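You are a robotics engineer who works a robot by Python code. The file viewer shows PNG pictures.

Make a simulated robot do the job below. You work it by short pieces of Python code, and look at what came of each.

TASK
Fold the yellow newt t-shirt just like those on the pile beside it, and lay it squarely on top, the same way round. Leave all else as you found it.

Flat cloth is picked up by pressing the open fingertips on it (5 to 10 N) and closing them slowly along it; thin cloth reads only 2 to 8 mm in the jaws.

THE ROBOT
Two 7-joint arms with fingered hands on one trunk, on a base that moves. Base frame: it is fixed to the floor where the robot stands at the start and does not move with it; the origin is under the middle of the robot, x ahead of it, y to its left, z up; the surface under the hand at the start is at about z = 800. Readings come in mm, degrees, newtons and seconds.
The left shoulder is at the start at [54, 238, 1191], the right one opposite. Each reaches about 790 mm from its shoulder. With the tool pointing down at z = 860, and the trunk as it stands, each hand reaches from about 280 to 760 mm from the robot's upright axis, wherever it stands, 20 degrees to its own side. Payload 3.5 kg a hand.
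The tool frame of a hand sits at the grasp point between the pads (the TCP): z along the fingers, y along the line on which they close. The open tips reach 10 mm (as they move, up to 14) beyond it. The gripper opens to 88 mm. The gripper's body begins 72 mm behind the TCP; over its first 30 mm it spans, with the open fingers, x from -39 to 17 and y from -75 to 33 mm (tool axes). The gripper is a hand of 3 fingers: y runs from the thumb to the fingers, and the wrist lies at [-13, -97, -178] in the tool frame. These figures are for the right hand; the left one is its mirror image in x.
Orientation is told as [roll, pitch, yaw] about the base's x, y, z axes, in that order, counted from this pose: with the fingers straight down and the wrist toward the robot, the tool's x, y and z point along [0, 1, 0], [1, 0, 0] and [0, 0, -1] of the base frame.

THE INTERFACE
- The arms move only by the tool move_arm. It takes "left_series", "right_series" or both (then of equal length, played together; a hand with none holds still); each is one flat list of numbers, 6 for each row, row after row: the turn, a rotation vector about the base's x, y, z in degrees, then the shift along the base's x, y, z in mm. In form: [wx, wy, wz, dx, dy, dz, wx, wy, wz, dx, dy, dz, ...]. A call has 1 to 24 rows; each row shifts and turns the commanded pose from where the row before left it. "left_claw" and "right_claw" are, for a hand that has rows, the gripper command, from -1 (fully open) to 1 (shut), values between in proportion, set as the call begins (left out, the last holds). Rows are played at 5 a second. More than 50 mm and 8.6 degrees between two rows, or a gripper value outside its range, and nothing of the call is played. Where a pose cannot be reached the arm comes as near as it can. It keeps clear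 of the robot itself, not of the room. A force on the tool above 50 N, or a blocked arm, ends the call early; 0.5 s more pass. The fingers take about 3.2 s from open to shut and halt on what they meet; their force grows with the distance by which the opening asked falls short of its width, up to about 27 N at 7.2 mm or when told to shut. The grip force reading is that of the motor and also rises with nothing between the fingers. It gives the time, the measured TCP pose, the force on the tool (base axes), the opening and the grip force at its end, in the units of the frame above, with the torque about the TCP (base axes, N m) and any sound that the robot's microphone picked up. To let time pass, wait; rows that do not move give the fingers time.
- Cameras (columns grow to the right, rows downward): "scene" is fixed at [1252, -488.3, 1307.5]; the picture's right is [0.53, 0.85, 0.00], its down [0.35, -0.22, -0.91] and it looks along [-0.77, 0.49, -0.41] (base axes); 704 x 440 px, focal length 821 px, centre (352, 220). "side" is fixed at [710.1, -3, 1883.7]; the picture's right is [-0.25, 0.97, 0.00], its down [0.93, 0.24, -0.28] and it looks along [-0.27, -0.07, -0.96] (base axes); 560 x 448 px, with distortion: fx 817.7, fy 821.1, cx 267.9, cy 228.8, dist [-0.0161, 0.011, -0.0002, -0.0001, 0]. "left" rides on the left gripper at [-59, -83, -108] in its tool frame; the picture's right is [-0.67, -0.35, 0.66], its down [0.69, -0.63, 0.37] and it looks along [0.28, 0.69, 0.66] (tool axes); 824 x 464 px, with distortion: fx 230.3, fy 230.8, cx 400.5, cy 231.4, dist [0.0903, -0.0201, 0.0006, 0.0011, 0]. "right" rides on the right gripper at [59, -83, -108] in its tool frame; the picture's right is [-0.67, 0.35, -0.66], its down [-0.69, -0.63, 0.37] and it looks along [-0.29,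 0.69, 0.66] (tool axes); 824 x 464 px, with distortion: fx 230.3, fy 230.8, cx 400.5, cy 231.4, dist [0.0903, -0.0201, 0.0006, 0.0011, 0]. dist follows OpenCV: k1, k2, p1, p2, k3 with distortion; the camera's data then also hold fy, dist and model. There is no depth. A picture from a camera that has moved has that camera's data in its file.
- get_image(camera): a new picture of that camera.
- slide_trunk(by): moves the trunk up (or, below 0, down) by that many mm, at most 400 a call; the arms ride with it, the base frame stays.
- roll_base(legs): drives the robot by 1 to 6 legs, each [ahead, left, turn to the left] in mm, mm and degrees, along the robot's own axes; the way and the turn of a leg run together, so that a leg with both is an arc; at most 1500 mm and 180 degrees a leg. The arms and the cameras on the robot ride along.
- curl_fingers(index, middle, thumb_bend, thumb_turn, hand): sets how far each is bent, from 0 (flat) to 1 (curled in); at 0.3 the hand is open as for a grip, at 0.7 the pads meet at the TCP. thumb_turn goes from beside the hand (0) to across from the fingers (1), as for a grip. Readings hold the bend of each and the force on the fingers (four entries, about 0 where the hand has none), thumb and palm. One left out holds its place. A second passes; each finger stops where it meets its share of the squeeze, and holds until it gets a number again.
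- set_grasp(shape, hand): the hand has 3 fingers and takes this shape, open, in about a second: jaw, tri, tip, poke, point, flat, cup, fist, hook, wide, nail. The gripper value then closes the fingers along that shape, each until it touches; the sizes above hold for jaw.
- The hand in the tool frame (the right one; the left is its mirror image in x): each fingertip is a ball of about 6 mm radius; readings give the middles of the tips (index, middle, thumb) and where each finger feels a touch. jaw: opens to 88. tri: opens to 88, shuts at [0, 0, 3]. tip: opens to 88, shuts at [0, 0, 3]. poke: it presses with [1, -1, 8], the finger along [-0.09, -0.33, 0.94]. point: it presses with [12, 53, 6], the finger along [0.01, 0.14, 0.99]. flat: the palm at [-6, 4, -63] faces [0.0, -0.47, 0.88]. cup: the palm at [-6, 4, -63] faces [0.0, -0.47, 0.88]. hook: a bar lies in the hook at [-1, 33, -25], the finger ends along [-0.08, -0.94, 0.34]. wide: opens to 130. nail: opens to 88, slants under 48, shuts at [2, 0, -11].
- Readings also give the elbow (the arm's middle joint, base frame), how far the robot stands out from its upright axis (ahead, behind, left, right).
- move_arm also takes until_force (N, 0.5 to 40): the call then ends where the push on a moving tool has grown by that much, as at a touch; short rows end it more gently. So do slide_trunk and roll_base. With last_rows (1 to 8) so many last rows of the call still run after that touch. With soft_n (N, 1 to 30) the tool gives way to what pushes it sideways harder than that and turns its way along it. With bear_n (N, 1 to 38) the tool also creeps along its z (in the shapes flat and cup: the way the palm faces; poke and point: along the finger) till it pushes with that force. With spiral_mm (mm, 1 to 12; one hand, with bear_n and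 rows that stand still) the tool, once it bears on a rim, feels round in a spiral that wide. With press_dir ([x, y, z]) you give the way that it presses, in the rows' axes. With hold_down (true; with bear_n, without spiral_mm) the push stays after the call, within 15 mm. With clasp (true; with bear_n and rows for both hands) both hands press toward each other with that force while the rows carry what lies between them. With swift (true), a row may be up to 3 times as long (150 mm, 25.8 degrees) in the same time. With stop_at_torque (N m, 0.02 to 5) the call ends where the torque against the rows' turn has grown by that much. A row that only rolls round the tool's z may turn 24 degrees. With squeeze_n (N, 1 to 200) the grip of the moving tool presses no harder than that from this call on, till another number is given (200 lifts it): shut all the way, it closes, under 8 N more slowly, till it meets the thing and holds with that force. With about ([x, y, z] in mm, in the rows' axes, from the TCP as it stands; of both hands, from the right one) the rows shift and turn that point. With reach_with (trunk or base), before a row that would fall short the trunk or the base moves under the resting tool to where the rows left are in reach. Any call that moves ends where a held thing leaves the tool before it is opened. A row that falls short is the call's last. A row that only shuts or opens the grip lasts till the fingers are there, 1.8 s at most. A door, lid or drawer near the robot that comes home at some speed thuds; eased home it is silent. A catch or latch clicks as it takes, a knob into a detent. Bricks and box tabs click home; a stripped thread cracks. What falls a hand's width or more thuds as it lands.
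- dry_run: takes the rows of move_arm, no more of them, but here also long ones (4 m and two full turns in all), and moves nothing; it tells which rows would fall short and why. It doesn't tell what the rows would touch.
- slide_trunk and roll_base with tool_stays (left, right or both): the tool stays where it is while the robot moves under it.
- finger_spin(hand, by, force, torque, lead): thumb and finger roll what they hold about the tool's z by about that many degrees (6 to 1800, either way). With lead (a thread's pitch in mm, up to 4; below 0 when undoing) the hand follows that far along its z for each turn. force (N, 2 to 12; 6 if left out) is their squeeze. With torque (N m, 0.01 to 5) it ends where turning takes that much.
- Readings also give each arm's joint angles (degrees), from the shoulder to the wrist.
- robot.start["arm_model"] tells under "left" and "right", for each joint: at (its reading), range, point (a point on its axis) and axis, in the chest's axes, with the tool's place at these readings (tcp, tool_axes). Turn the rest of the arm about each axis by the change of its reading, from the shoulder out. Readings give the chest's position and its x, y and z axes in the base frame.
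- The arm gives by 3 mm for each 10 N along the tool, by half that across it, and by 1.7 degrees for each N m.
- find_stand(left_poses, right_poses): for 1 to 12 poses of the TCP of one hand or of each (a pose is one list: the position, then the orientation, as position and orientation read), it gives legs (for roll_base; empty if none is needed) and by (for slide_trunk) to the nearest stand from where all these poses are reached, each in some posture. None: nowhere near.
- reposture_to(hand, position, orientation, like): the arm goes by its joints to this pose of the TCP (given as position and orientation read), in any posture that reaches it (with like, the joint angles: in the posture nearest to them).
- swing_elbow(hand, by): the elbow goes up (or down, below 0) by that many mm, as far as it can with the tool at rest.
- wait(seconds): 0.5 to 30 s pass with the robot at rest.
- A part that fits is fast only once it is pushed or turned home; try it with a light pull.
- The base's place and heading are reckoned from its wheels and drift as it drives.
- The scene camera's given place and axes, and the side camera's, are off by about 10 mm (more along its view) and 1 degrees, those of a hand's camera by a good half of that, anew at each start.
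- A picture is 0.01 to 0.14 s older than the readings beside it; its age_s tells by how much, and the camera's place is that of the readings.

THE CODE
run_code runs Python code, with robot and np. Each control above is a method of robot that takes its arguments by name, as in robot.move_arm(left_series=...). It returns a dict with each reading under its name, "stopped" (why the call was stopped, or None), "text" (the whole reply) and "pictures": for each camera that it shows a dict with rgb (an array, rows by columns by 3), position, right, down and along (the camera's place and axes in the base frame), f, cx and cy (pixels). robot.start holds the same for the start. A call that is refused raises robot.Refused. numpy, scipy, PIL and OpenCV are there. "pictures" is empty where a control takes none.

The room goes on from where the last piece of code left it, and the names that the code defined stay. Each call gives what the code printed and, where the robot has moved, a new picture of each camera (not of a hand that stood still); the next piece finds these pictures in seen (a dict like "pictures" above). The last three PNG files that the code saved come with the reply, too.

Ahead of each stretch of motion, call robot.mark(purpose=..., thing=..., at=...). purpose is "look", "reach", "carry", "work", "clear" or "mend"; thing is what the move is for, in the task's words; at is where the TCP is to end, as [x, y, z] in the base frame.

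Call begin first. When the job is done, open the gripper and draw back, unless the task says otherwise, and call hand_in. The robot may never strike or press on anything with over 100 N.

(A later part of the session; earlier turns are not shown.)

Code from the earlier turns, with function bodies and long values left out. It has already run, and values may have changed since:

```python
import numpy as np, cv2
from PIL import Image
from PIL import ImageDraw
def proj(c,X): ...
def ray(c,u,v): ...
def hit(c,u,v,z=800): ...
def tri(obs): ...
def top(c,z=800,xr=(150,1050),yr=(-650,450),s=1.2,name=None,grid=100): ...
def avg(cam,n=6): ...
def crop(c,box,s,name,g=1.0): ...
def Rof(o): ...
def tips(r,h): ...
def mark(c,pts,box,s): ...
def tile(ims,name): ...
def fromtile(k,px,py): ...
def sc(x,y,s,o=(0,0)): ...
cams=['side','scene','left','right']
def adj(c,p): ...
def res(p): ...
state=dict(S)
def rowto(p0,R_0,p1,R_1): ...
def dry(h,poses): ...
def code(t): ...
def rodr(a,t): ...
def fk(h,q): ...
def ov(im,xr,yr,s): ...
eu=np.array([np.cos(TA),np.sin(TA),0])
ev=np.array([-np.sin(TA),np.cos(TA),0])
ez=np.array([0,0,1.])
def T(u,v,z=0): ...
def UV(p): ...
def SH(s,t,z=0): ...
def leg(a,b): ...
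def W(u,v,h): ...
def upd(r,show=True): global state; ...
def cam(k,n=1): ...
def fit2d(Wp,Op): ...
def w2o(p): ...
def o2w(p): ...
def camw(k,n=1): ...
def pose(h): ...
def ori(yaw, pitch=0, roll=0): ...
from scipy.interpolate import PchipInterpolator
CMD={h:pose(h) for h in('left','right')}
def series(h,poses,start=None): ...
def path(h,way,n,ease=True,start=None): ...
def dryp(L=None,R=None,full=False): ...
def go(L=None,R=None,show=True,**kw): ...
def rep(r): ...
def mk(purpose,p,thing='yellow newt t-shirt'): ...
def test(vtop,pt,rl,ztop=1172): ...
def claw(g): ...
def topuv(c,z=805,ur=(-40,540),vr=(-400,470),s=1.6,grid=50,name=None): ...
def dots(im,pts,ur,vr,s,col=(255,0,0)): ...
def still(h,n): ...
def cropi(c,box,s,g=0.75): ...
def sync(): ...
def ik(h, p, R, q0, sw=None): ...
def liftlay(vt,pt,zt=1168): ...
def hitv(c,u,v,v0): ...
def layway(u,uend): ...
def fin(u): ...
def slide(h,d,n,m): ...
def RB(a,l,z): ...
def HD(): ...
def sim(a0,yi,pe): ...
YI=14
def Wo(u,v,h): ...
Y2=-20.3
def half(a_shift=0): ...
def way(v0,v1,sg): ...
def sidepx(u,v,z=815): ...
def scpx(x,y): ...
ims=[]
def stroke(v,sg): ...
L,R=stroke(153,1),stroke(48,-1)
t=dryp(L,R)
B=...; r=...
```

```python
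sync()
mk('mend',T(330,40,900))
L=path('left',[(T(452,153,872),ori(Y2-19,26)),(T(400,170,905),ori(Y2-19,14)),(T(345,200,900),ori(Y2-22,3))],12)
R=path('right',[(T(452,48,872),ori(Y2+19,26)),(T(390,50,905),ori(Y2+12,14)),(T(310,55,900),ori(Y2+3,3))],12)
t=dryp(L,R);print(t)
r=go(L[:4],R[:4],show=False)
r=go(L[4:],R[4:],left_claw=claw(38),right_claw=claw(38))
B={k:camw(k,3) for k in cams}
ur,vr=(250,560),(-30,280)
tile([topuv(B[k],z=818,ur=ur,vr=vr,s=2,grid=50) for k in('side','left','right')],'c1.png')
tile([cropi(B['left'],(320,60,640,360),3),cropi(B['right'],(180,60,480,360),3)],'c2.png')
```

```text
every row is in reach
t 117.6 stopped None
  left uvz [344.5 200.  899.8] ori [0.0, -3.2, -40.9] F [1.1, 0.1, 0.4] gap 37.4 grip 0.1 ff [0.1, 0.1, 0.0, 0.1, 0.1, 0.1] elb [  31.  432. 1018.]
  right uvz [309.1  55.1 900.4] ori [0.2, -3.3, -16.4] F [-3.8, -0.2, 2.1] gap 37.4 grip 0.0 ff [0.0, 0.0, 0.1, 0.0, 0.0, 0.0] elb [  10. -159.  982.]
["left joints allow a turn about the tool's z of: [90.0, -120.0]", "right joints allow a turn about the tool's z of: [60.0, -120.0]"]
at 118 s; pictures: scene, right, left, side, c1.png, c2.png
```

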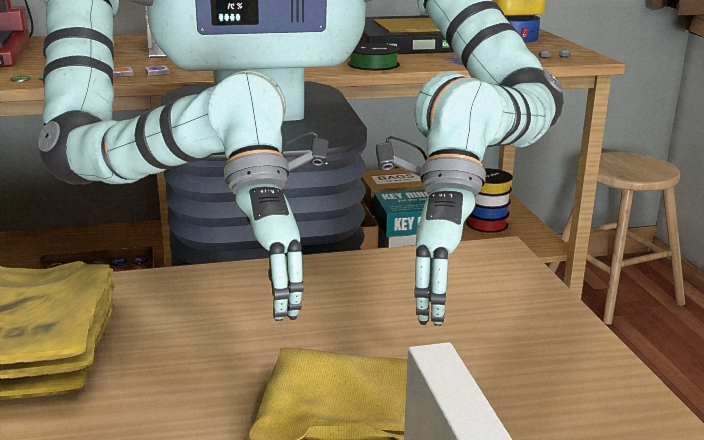

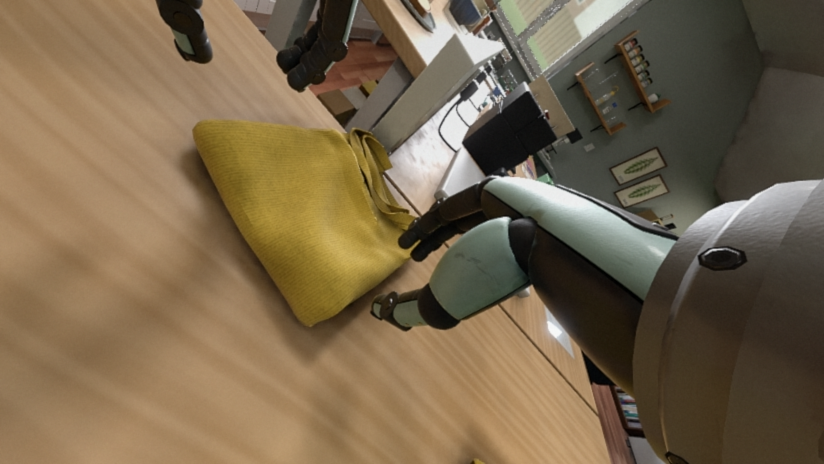

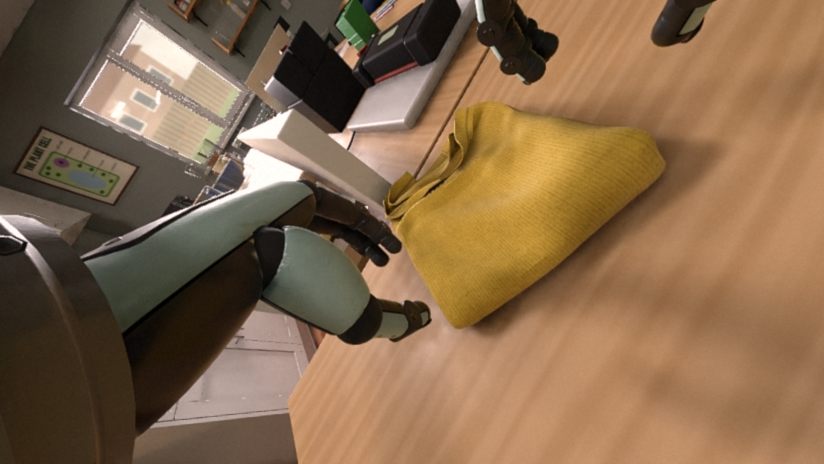

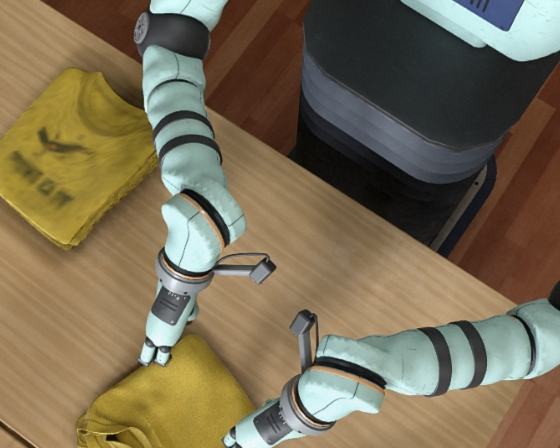

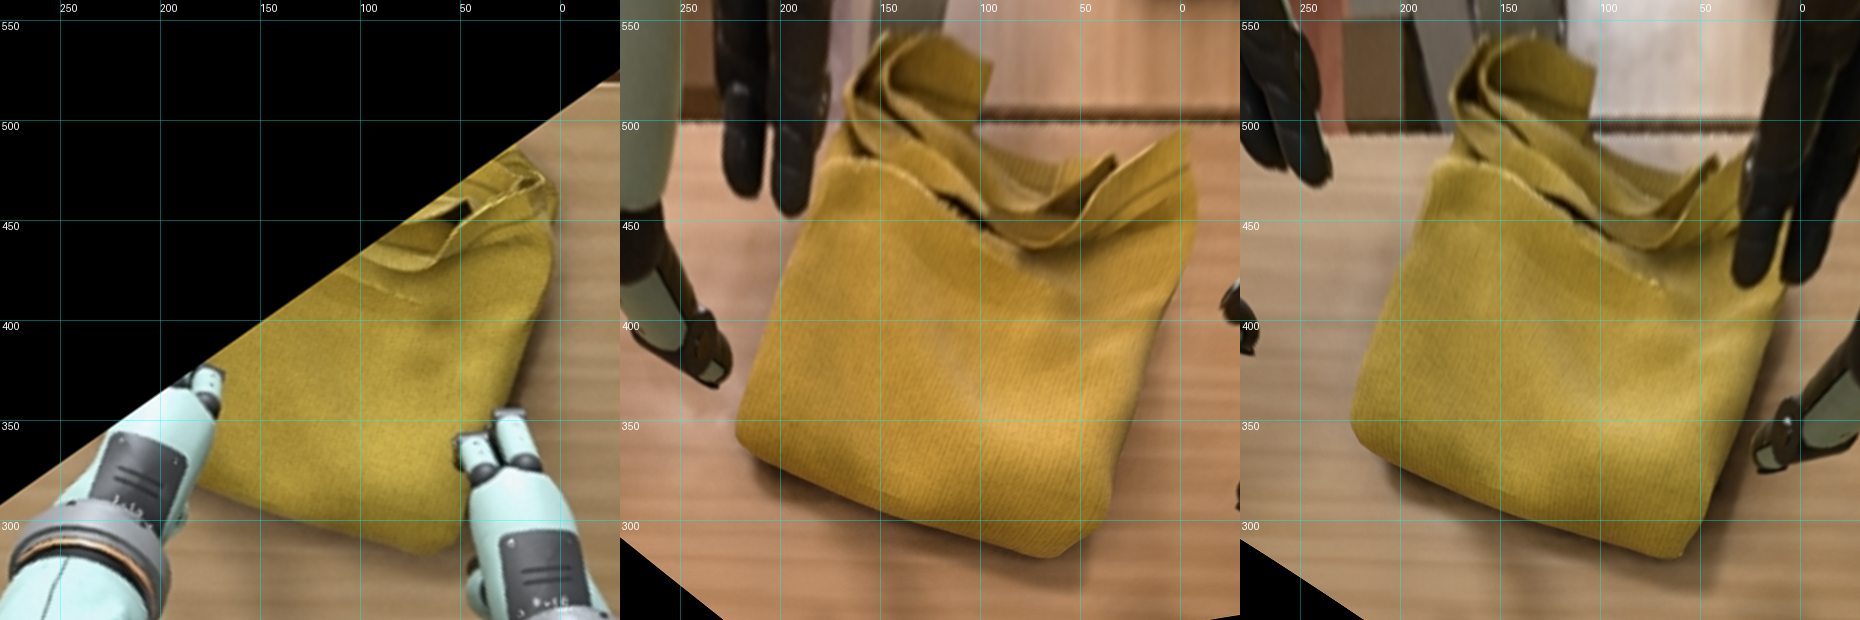

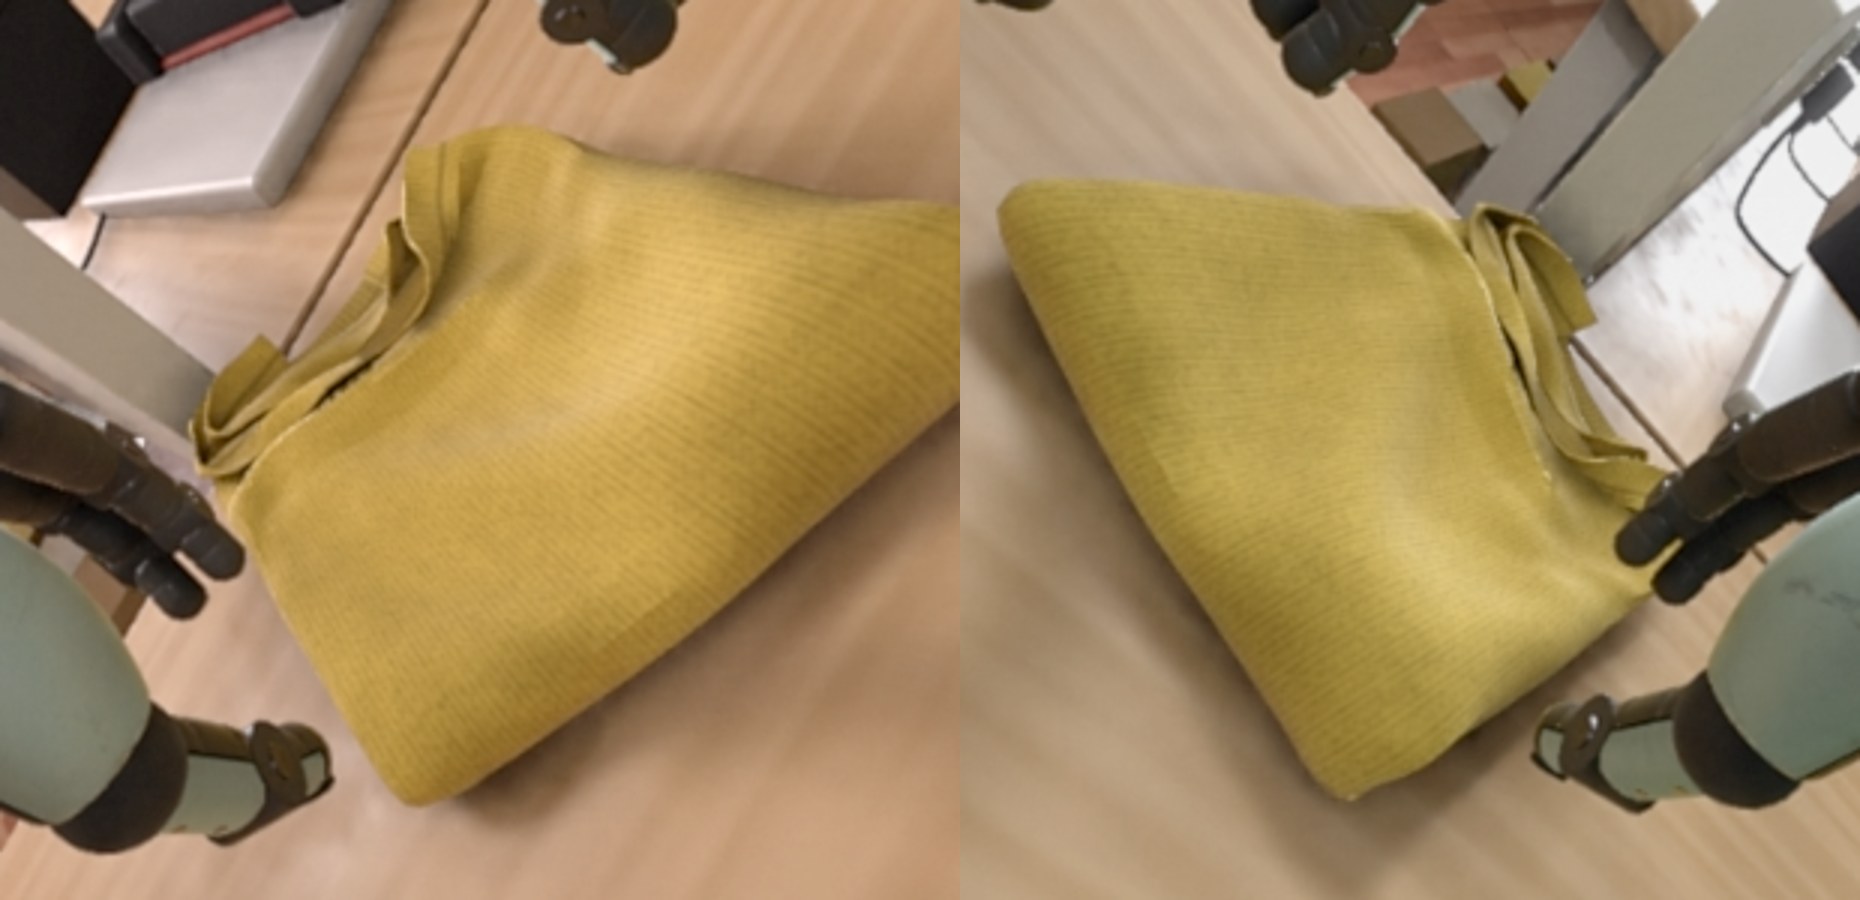

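```python
sync()
PA=np.radians(-17.5)
def PK(a,l,z=0): return T(a*np.cos(PA)-l*np.sin(PA),a*np.sin(PA)+l*np.cos(PA),z)
Y3=Y2-17.5
oL,oR=ori(Y3-YI,9),ori(Y3+YI,9)
pL,pR=PK(259,289),PK(259,156)
mk('reach',pR+815*ez)
L=path('left',[(pL+860*ez,oL),(pL+822*ez,oL)],9);R=path('right',[(pR+860*ez,oR),(pR+822*ez,oR)],9)
print(dryp(L,R))
go(L,R,left_claw=claw(34),right_claw=claw(34),show=False)
r=go(still('left',8),still('right',8),bear_n=8)
print(r['left_fingertips'],r['right_fingertips']);print([UV(o2w(p)).round(1) for p in np.r_[tips(state,'left'),tips(state,'right')]])
B={k:camw(k,2) for k in cams}
tile([cropi(B['left'],(340,0,700,380),2.4),cropi(B['right'],(140,0,480,380),2.4)],'c2.png')
```

```text
every row is in reach
t 122.0 stopped None
  left uvz [335.3 197.3 815.2] ori [0.2, -9.3, -50.6] F [-0.6, 1.8, 8.1] gap 33.1 grip 0.0 ff [0.1, 0.0, 0.1, 0.0, 0.1, 0.0] elb [ -1. 436. 985.]
  right uvz [294.3  71.6 815. ] ori [0.1, -9.2, -22.3] F [-3.1, 0.8, 3.8] gap 34.7 grip 0.0 ff [0.0, 0.0, 0.0, 0.0, 0.0, 0.1] elb [ -12. -157.  961.]
["left joints allow a turn about the tool's z of: [80.0, -130.0]", "right joints allow a turn about the tool's z of: [50.0, -130.0]"]
[[-5.0, 23.2, 4.1], [8.7, 21.4, 3.3], [-0.4, -23.1, 1.4]] [[5.9, 23.3, 3.1], [-8.9, 22.1, 3.5], [-0.2, -23.3, 2.1]]
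[array([352.7, 180.8, 814.9]), array([358.3, 193.4, 815.4]), array([315.9, 208.8, 810.1]), array([318.1,  76.1, 815.7]), array([316.1,  61.4, 815.1]), array([271.7,  72.7, 809.2])]
at 122 s; pictures: scene, right, left, side, c2.png
```

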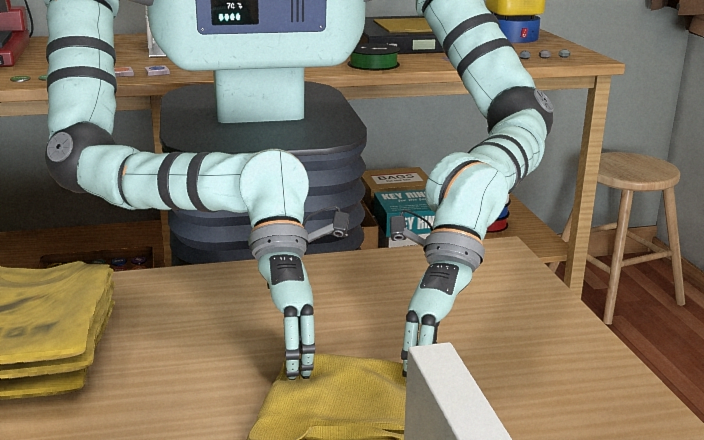

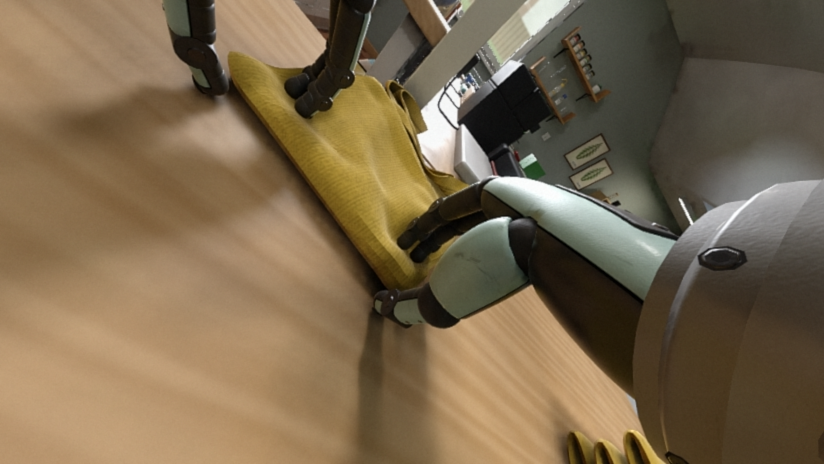

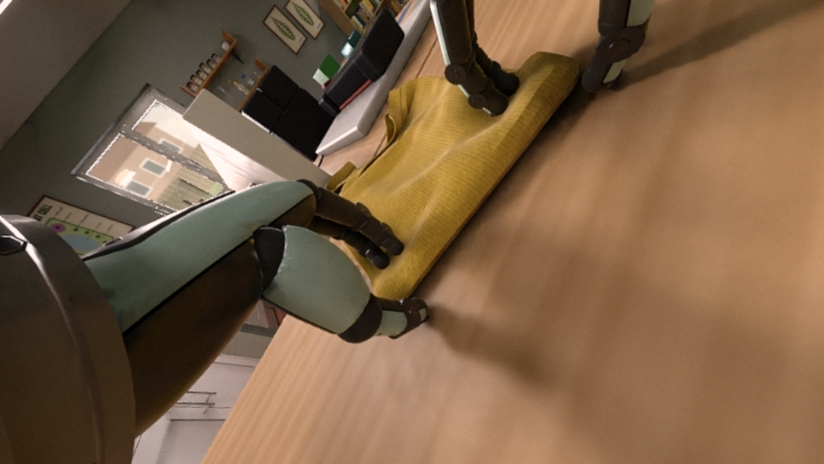

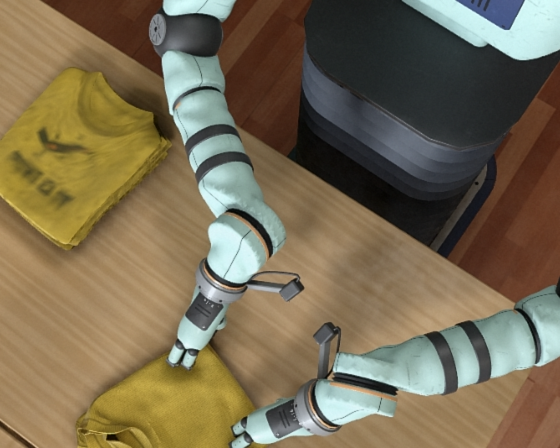

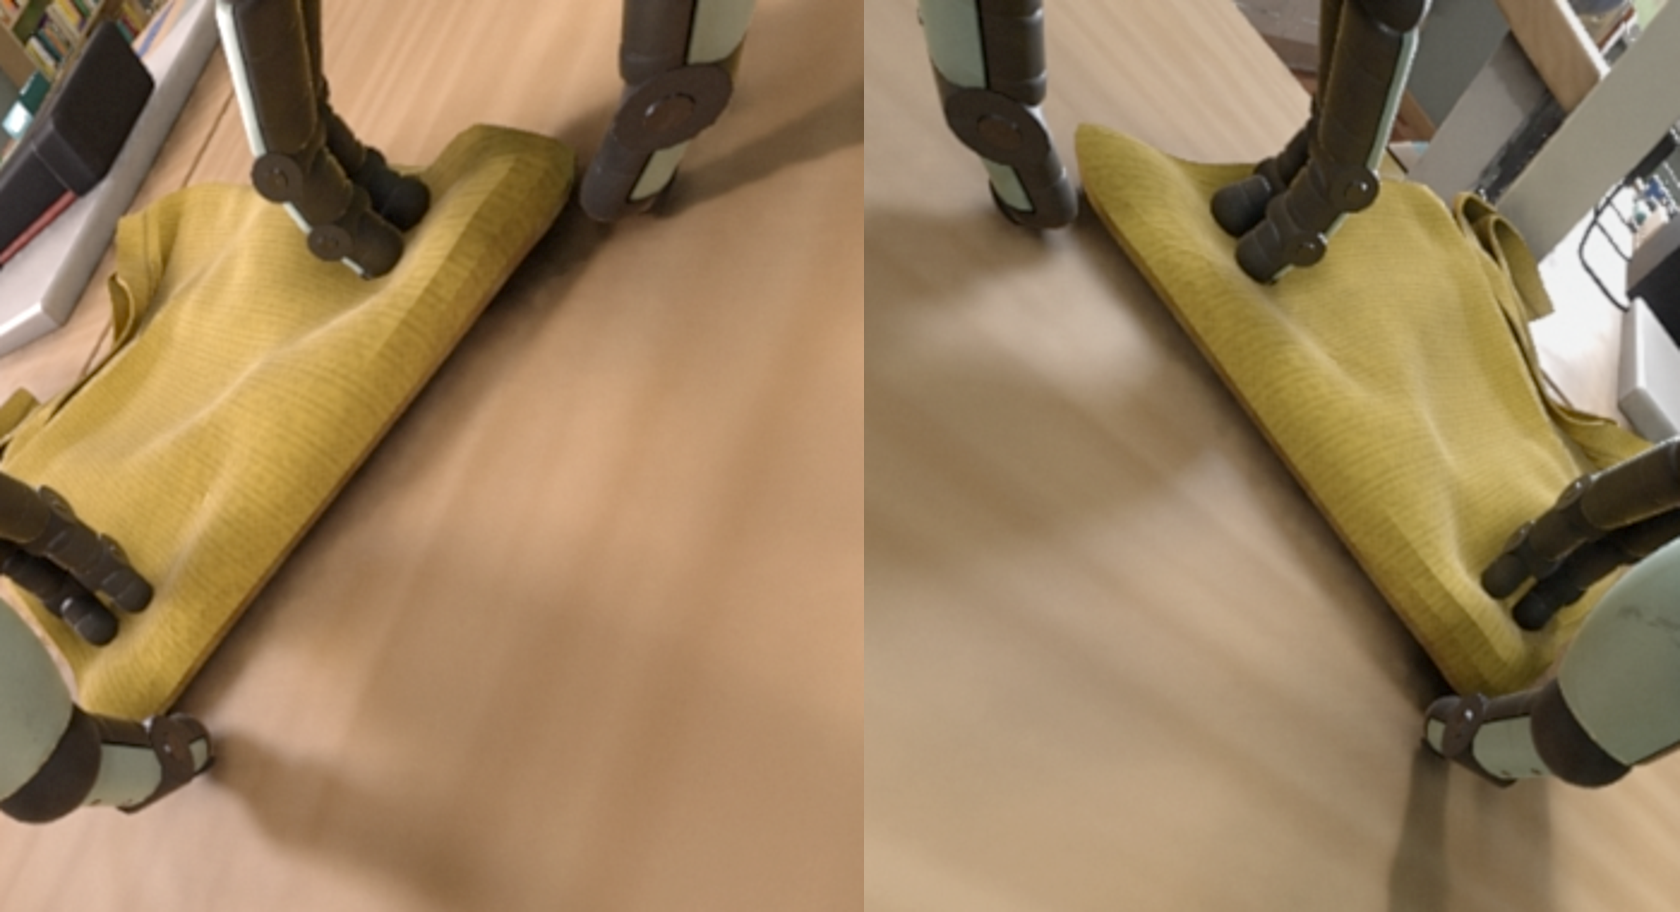

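```python
mk('reach',CMD['right'][0])
ea=PK(1,0)-PK(0,0)
dL=rodr([0,0,1],np.radians(-YI))@ea;dR=rodr([0,0,1],np.radians(YI))@ea
r=go(slide('left',9*dL,6,9),slide('right',9*dR,6,9),bear_n=6,left_claw=1,right_claw=1)
print(r['left_fingertips'],r['right_fingertips'])
mk('carry',CMD['right'][0]+45*ez)
r=go(path('left',[(CMD['left'][0]+48*ez-6*ea,ori(Y3-YI,5))],5),path('right',[(CMD['right'][0]+48*ez-6*ea,ori(Y3+YI,5))],5))
print(r['left_fingertips'],r['right_fingertips'])
B={k:camw(k,2) for k in cams}
tile([cropi(B['left'],(340,0,700,380),2.4),cropi(B['right'],(140,0,480,380),2.4)],'c2.png')
```

```text
t 124.4 stopped None
  left uvz [341.9 192.  817.5] ori [0.1, -9.1, -50.6] F [-0.9, -0.3, 6.1] gap 5.5 grip 27.3 ff [0.1, 0.1, 0.1, 0.0, 0.1, 0.1] elb [  5. 430. 988.]
  right uvz [303.1  70.7 817.5] ori [0.2, -9.2, -22.3] F [-2.3, 1.7, 5.9] gap 0.0 grip 27.0 ff [0.0, 0.0, 0.0, 0.0, 0.1, 0.0] elb [  -7. -156.  965.]
["left joints allow a turn about the tool's z of: [70.0, -120.0]", "right joints allow a turn about the tool's z of: [50.0, -120.0]"]
[[-4.6, 7.5, 3.4], [9.1, 8.1, 1.6], [-1.3, -6.8, 2.5]] [[4.2, 5.4, 4.1], [-8.6, 4.1, 4.0], [1.2, -9.1, 2.8]]
t 126.0 stopped None
  left uvz [337.6 195.  863.7] ori [-0.1, -5.0, -50.5] F [-0.6, -0.2, -0.1] gap 4.3 grip 27.6 ff [0.1, 0.0, 0.0, 0.0, 0.0, 0.1] elb [  19.  439. 1008.]
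  right uvz [297.7  72.6 863.9] ori [-0.5, -4.9, -22.4] F [-2.9, 1.9, 2.0] gap 0.0 grip 26.7 ff [0.0, 0.0, 0.0, 0.0, 0.1, 0.0] elb [   9. -155.  980.]
["left joints allow a turn about the tool's z of: [80.0, -70.0]", "right joints allow a turn about the tool's z of: [60.0, -130.0]"]
[[-4.6, 7.5, 3.4], [8.0, 7.3, 2.3], [-1.3, -6.8, 2.5]] [[4.2, 5.4, 4.1], [-8.6, 4.1, 4.0], [1.2, -9.1, 2.8]]
at 126 s; pictures: scene, right, left, side, c2.png
```

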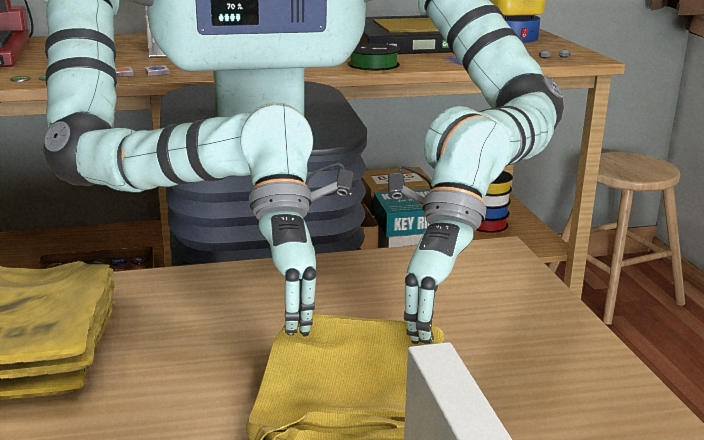

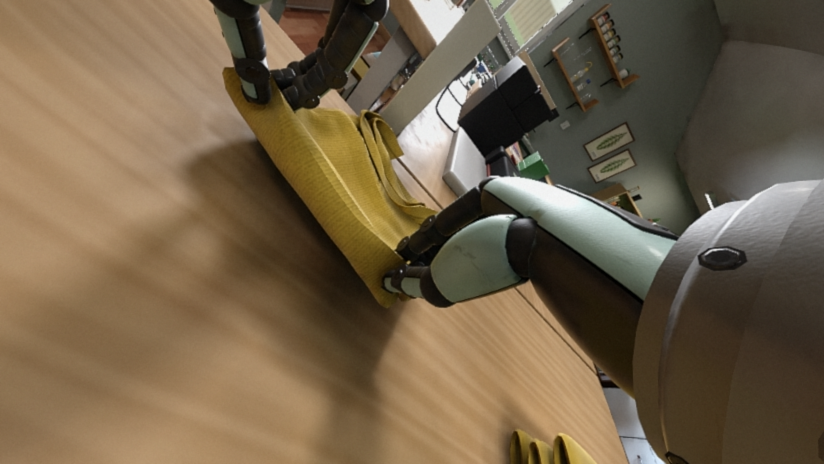

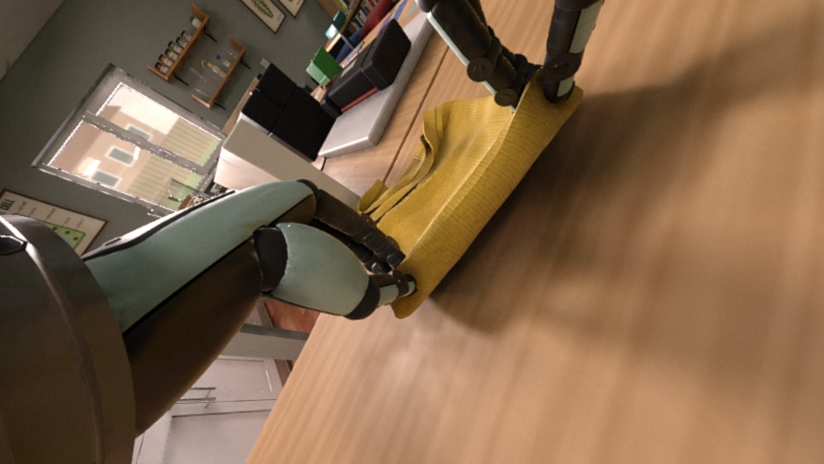

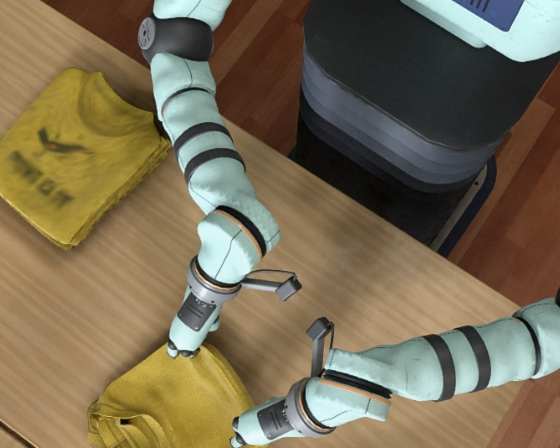

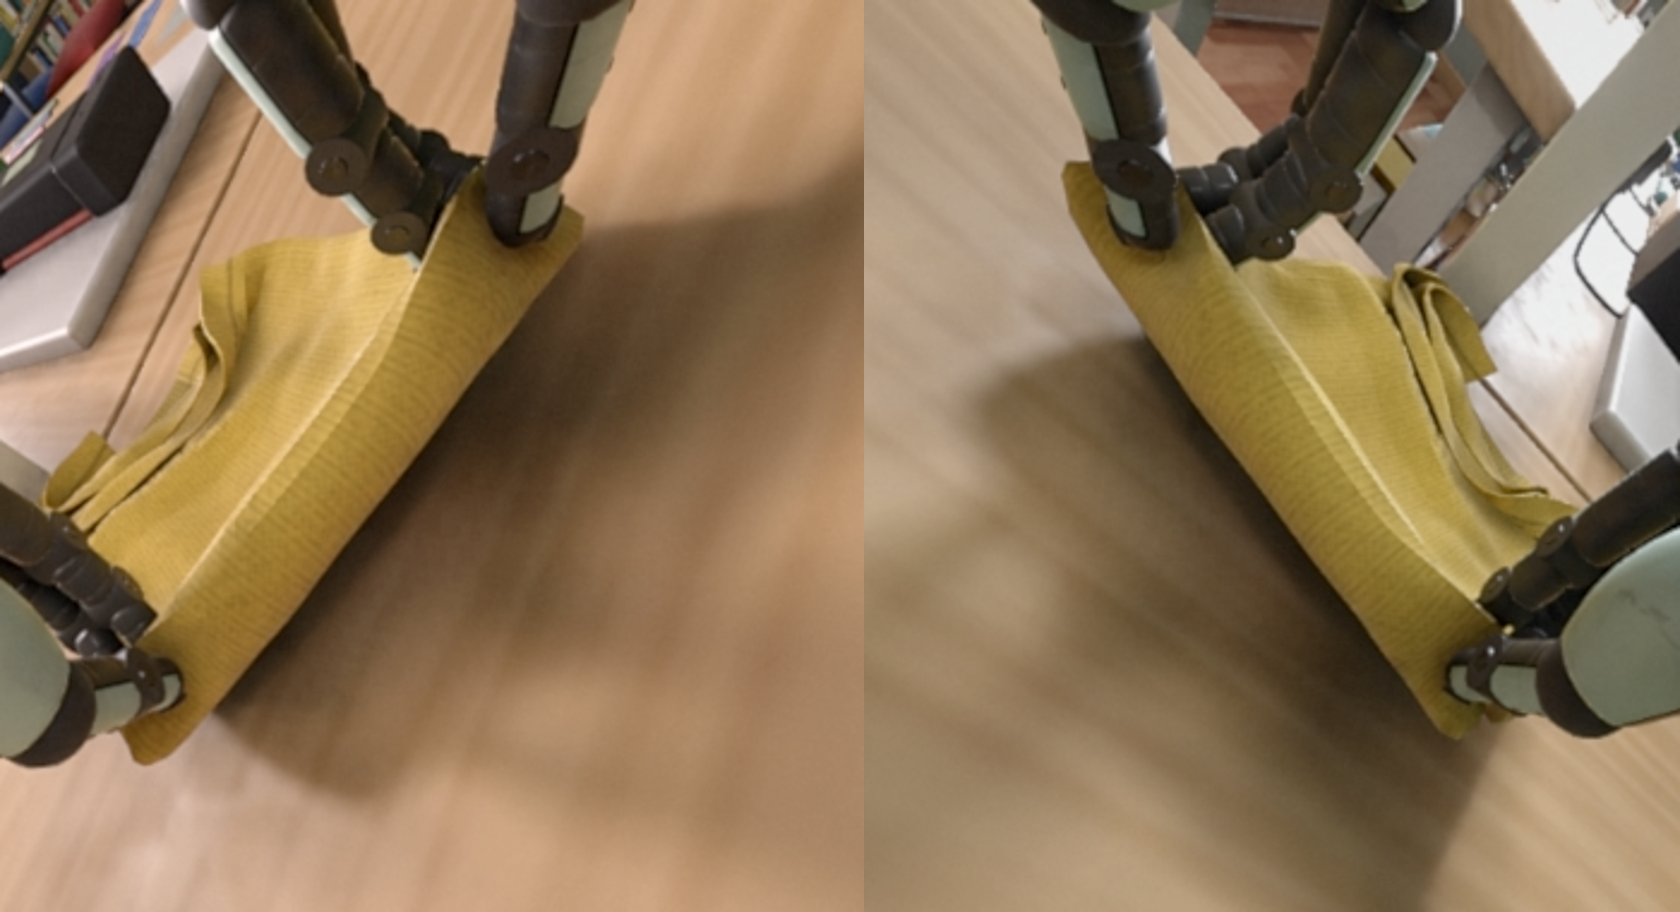

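```python
sync()
Y4=-22.5
cen0=(CMD['left'][0]+CMD['right'][0])/2;hw=np.linalg.norm(CMD['left'][0]-CMD['right'][0])/2+0.7;print(hw)
def pair(c,yaw,pt):
    l=np.array([-np.sin(np.radians(yaw)),np.cos(np.radians(yaw)),0])
    return (c+hw*l,ori(yaw-YI,pt)),(c-hw*l,ori(yaw+YI,pt))
def ppath(ws,n,ease=True,start=None):
    Q=[pair(*w) for w in ws]
    return path('left',[q[0] for q in Q],n,ease,start and start[0]),path('right',[q[1] for q in Q],n,ease,start and start[1])
def ppath2(ws,n,ease=True):
    # rigid pair: interpolate centre, yaw, pitch
    V=np.array([np.r_[w[0],w[1],w[2]] for w in ws]);d=np.r_[0,np.cumsum(np.linalg.norm(np.diff(V[:,:3],axis=0),axis=1)+1e-3)];d/=d[-1]
    s=np.arange(1,n+1)/n
    if ease:s=0.5*s+0.5*(0.5-0.5*np.cos(np.pi*s))
    Q=[pair(x[:3],x[3],x[4]) for x in PchipInterpolator(d,V)(np.clip(s,0,1))]
    return [q[0] for q in Q],[q[1] for q in Q]
dl=CMD['left'][0]-CMD['right'][0];y0=np.degrees(np.arctan2(-dl[0],dl[1]));print(y0)
L,R=ppath2([(cen0,y0,5),(T(312,130,950),-34,3),(T(285,115,1040),-27,0),(T(235,100,1088),Y4,0)],18)
t=dryp(L,R);print(t)
if 'every row' in t:
    mk('carry',R[-1][0])
    r=go(L,R);print(r['left_joint angles'],r['right_joint angles'],r['left_fingertips'],r['right_fingertips'])
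    B={k:camw(k,3) for k in cams}
    crop(B['scene'],(220,60,440,330),4.5,'c1.png',0.8)
```

```text
65.0303583077228
-38.33912143650435
every row is in reach
t 130.0 stopped None
  left uvz [ 236.8  164.6 1088.1] ori [0.1, 0.4, -35.1] F [-1.8, -0.3, -0.1] gap 2.7 grip 26.9 ff [0.0, 0.0, 0.1, 0.0, 0.1, 0.1] elb [  78.  451. 1139.]
  right uvz [ 232.8   33.9 1087.7] ori [0.2, 0.0, -7.5] F [-1.4, 0.2, -0.2] gap 0.0 grip 26.7 ff [0.0, 0.1, 0.0, 0.1, 0.0, 0.0] elb [  68. -203. 1079.]
["left joints allow a turn about the tool's z of: [120.0, -70.0]", "right joints allow a turn about the tool's z of: [70.0, -120.0]"]
[71.8, 41.7, -39.6, 113.7, 95.4, -122.1, 96.9] [65.1, 25.3, -28.0, 112.1, 95.8, -145.9, 105.2] [[-5.2, 6.2, 2.7], [7.7, 5.6, 2.4], [-1.3, -6.8, 2.5]] [[4.9, 5.7, 3.7], [-11.6, 0.8, 1.0], [0.7, -7.5, 2.0]]
at 131 s; pictures: scene, right, left, side, c1.png
```

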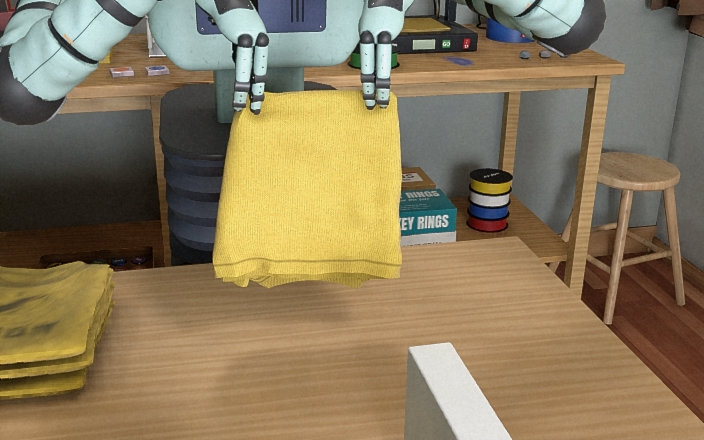

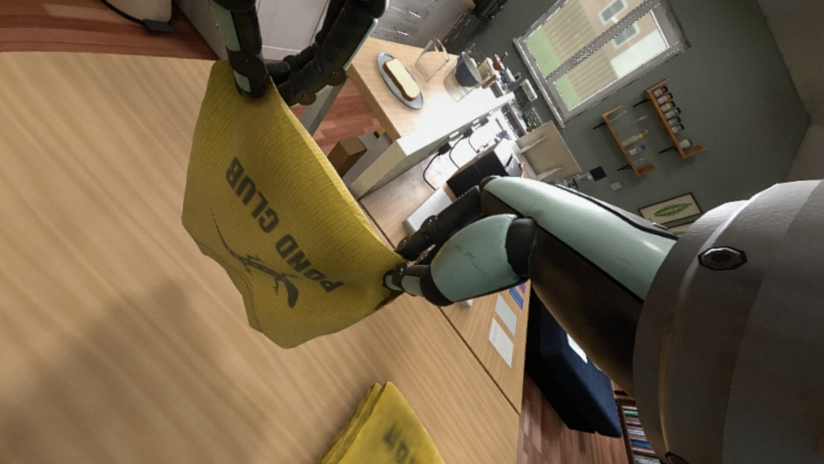

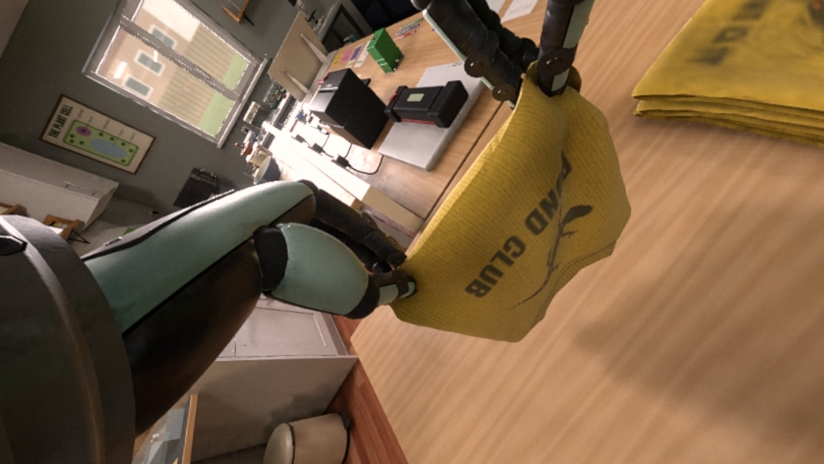

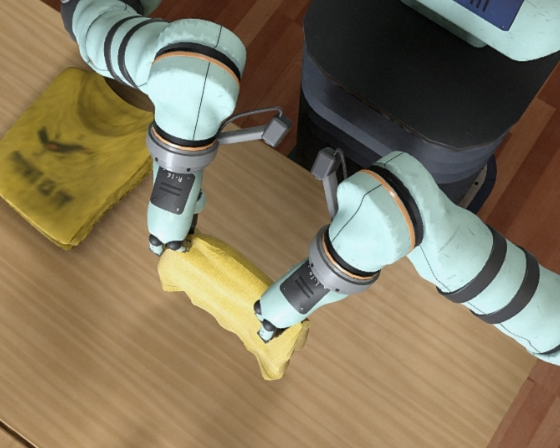

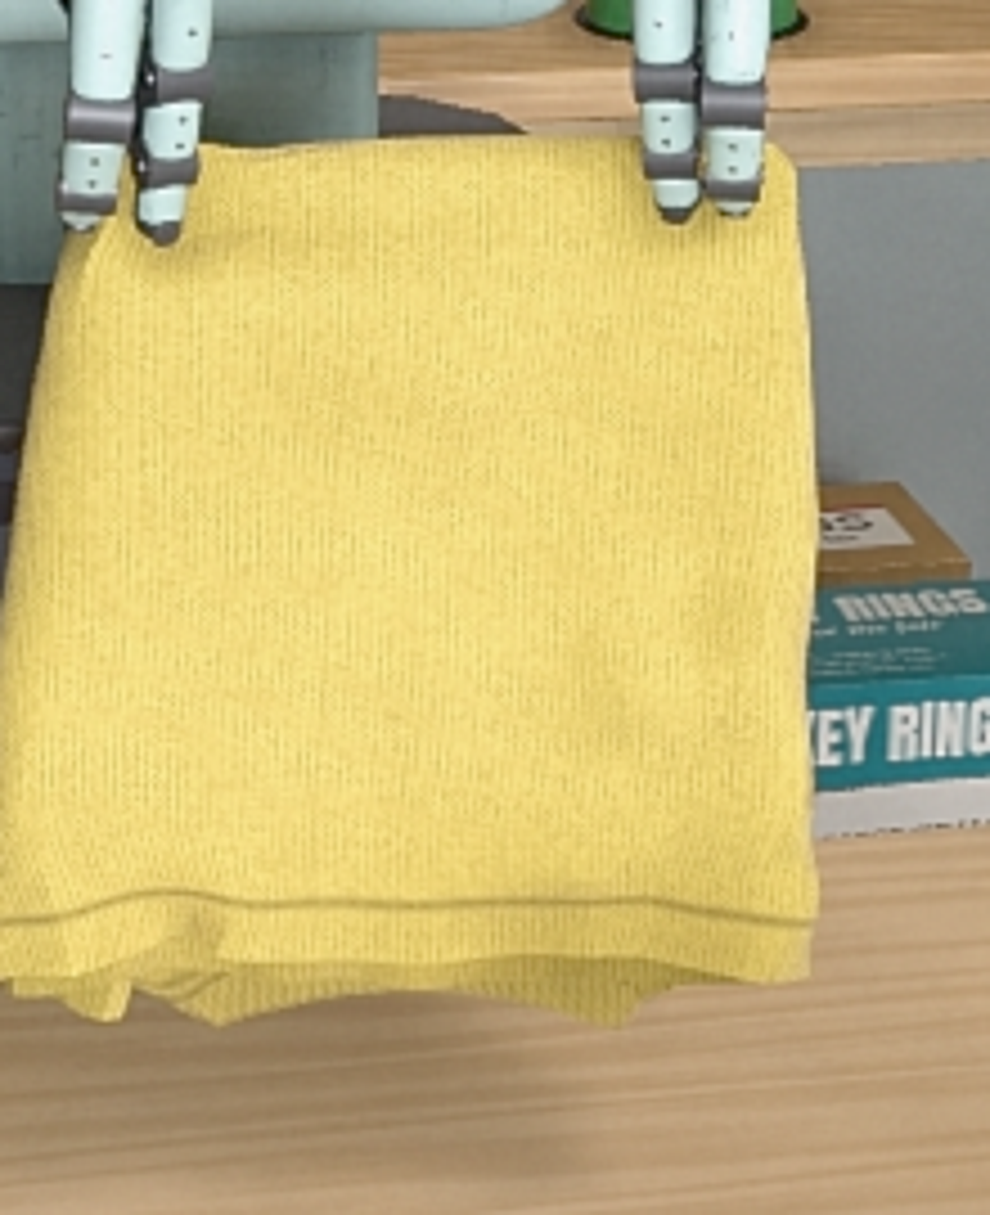

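```python
def vplane(c,u0,vr=(-20,220),zr=(830,1130),s=3):
    zs=np.arange(zr[1],zr[0],-1/s);vs=np.arange(vr[1],vr[0],-1/s);V,Z=np.meshgrid(vs,zs)
    X=(u0+299)*eu+V[...,None]*ev+Z[...,None]*ez
    uv=np.nan_to_num(proj(c,X),nan=-10).astype(np.float32);im=Image.fromarray(cv2.remap(c['rgb'],uv[...,0],uv[...,1],cv2.INTER_CUBIC));d=ImageDraw.Draw(im,'RGBA')
    for z in range(zr[0]//50*50+50,zr[1],50):d.line([(0,(zr[1]-z)*s),(im.width,(zr[1]-z)*s)],fill=(0,255,255,90));d.text((2,(zr[1]-z)*s),str(z))
    for v in range(vr[0]//50*50+50,vr[1],50):d.line([((vr[1]-v)*s,0),((vr[1]-v)*s,im.height)],fill=(0,255,255,90));d.text(((vr[1]-v)*s,2),str(v))
    return im
tile([vplane(B['scene'],243,s=2.6),vplane(B['left'],222,s=2.6),vplane(B['right'],222,s=2.6)],'c1.png')
tile([cropi(B['left'],(370,20,650,360),2.8),cropi(B['right'],(160,20,440,360),2.8)],'c2.png')
topuv(B['side'],z=900,ur=(160,320),vr=(-20,220),s=4,name='c3.png')
```

```text
at 131 s; pictures: c1.png, c2.png, c3.png
```

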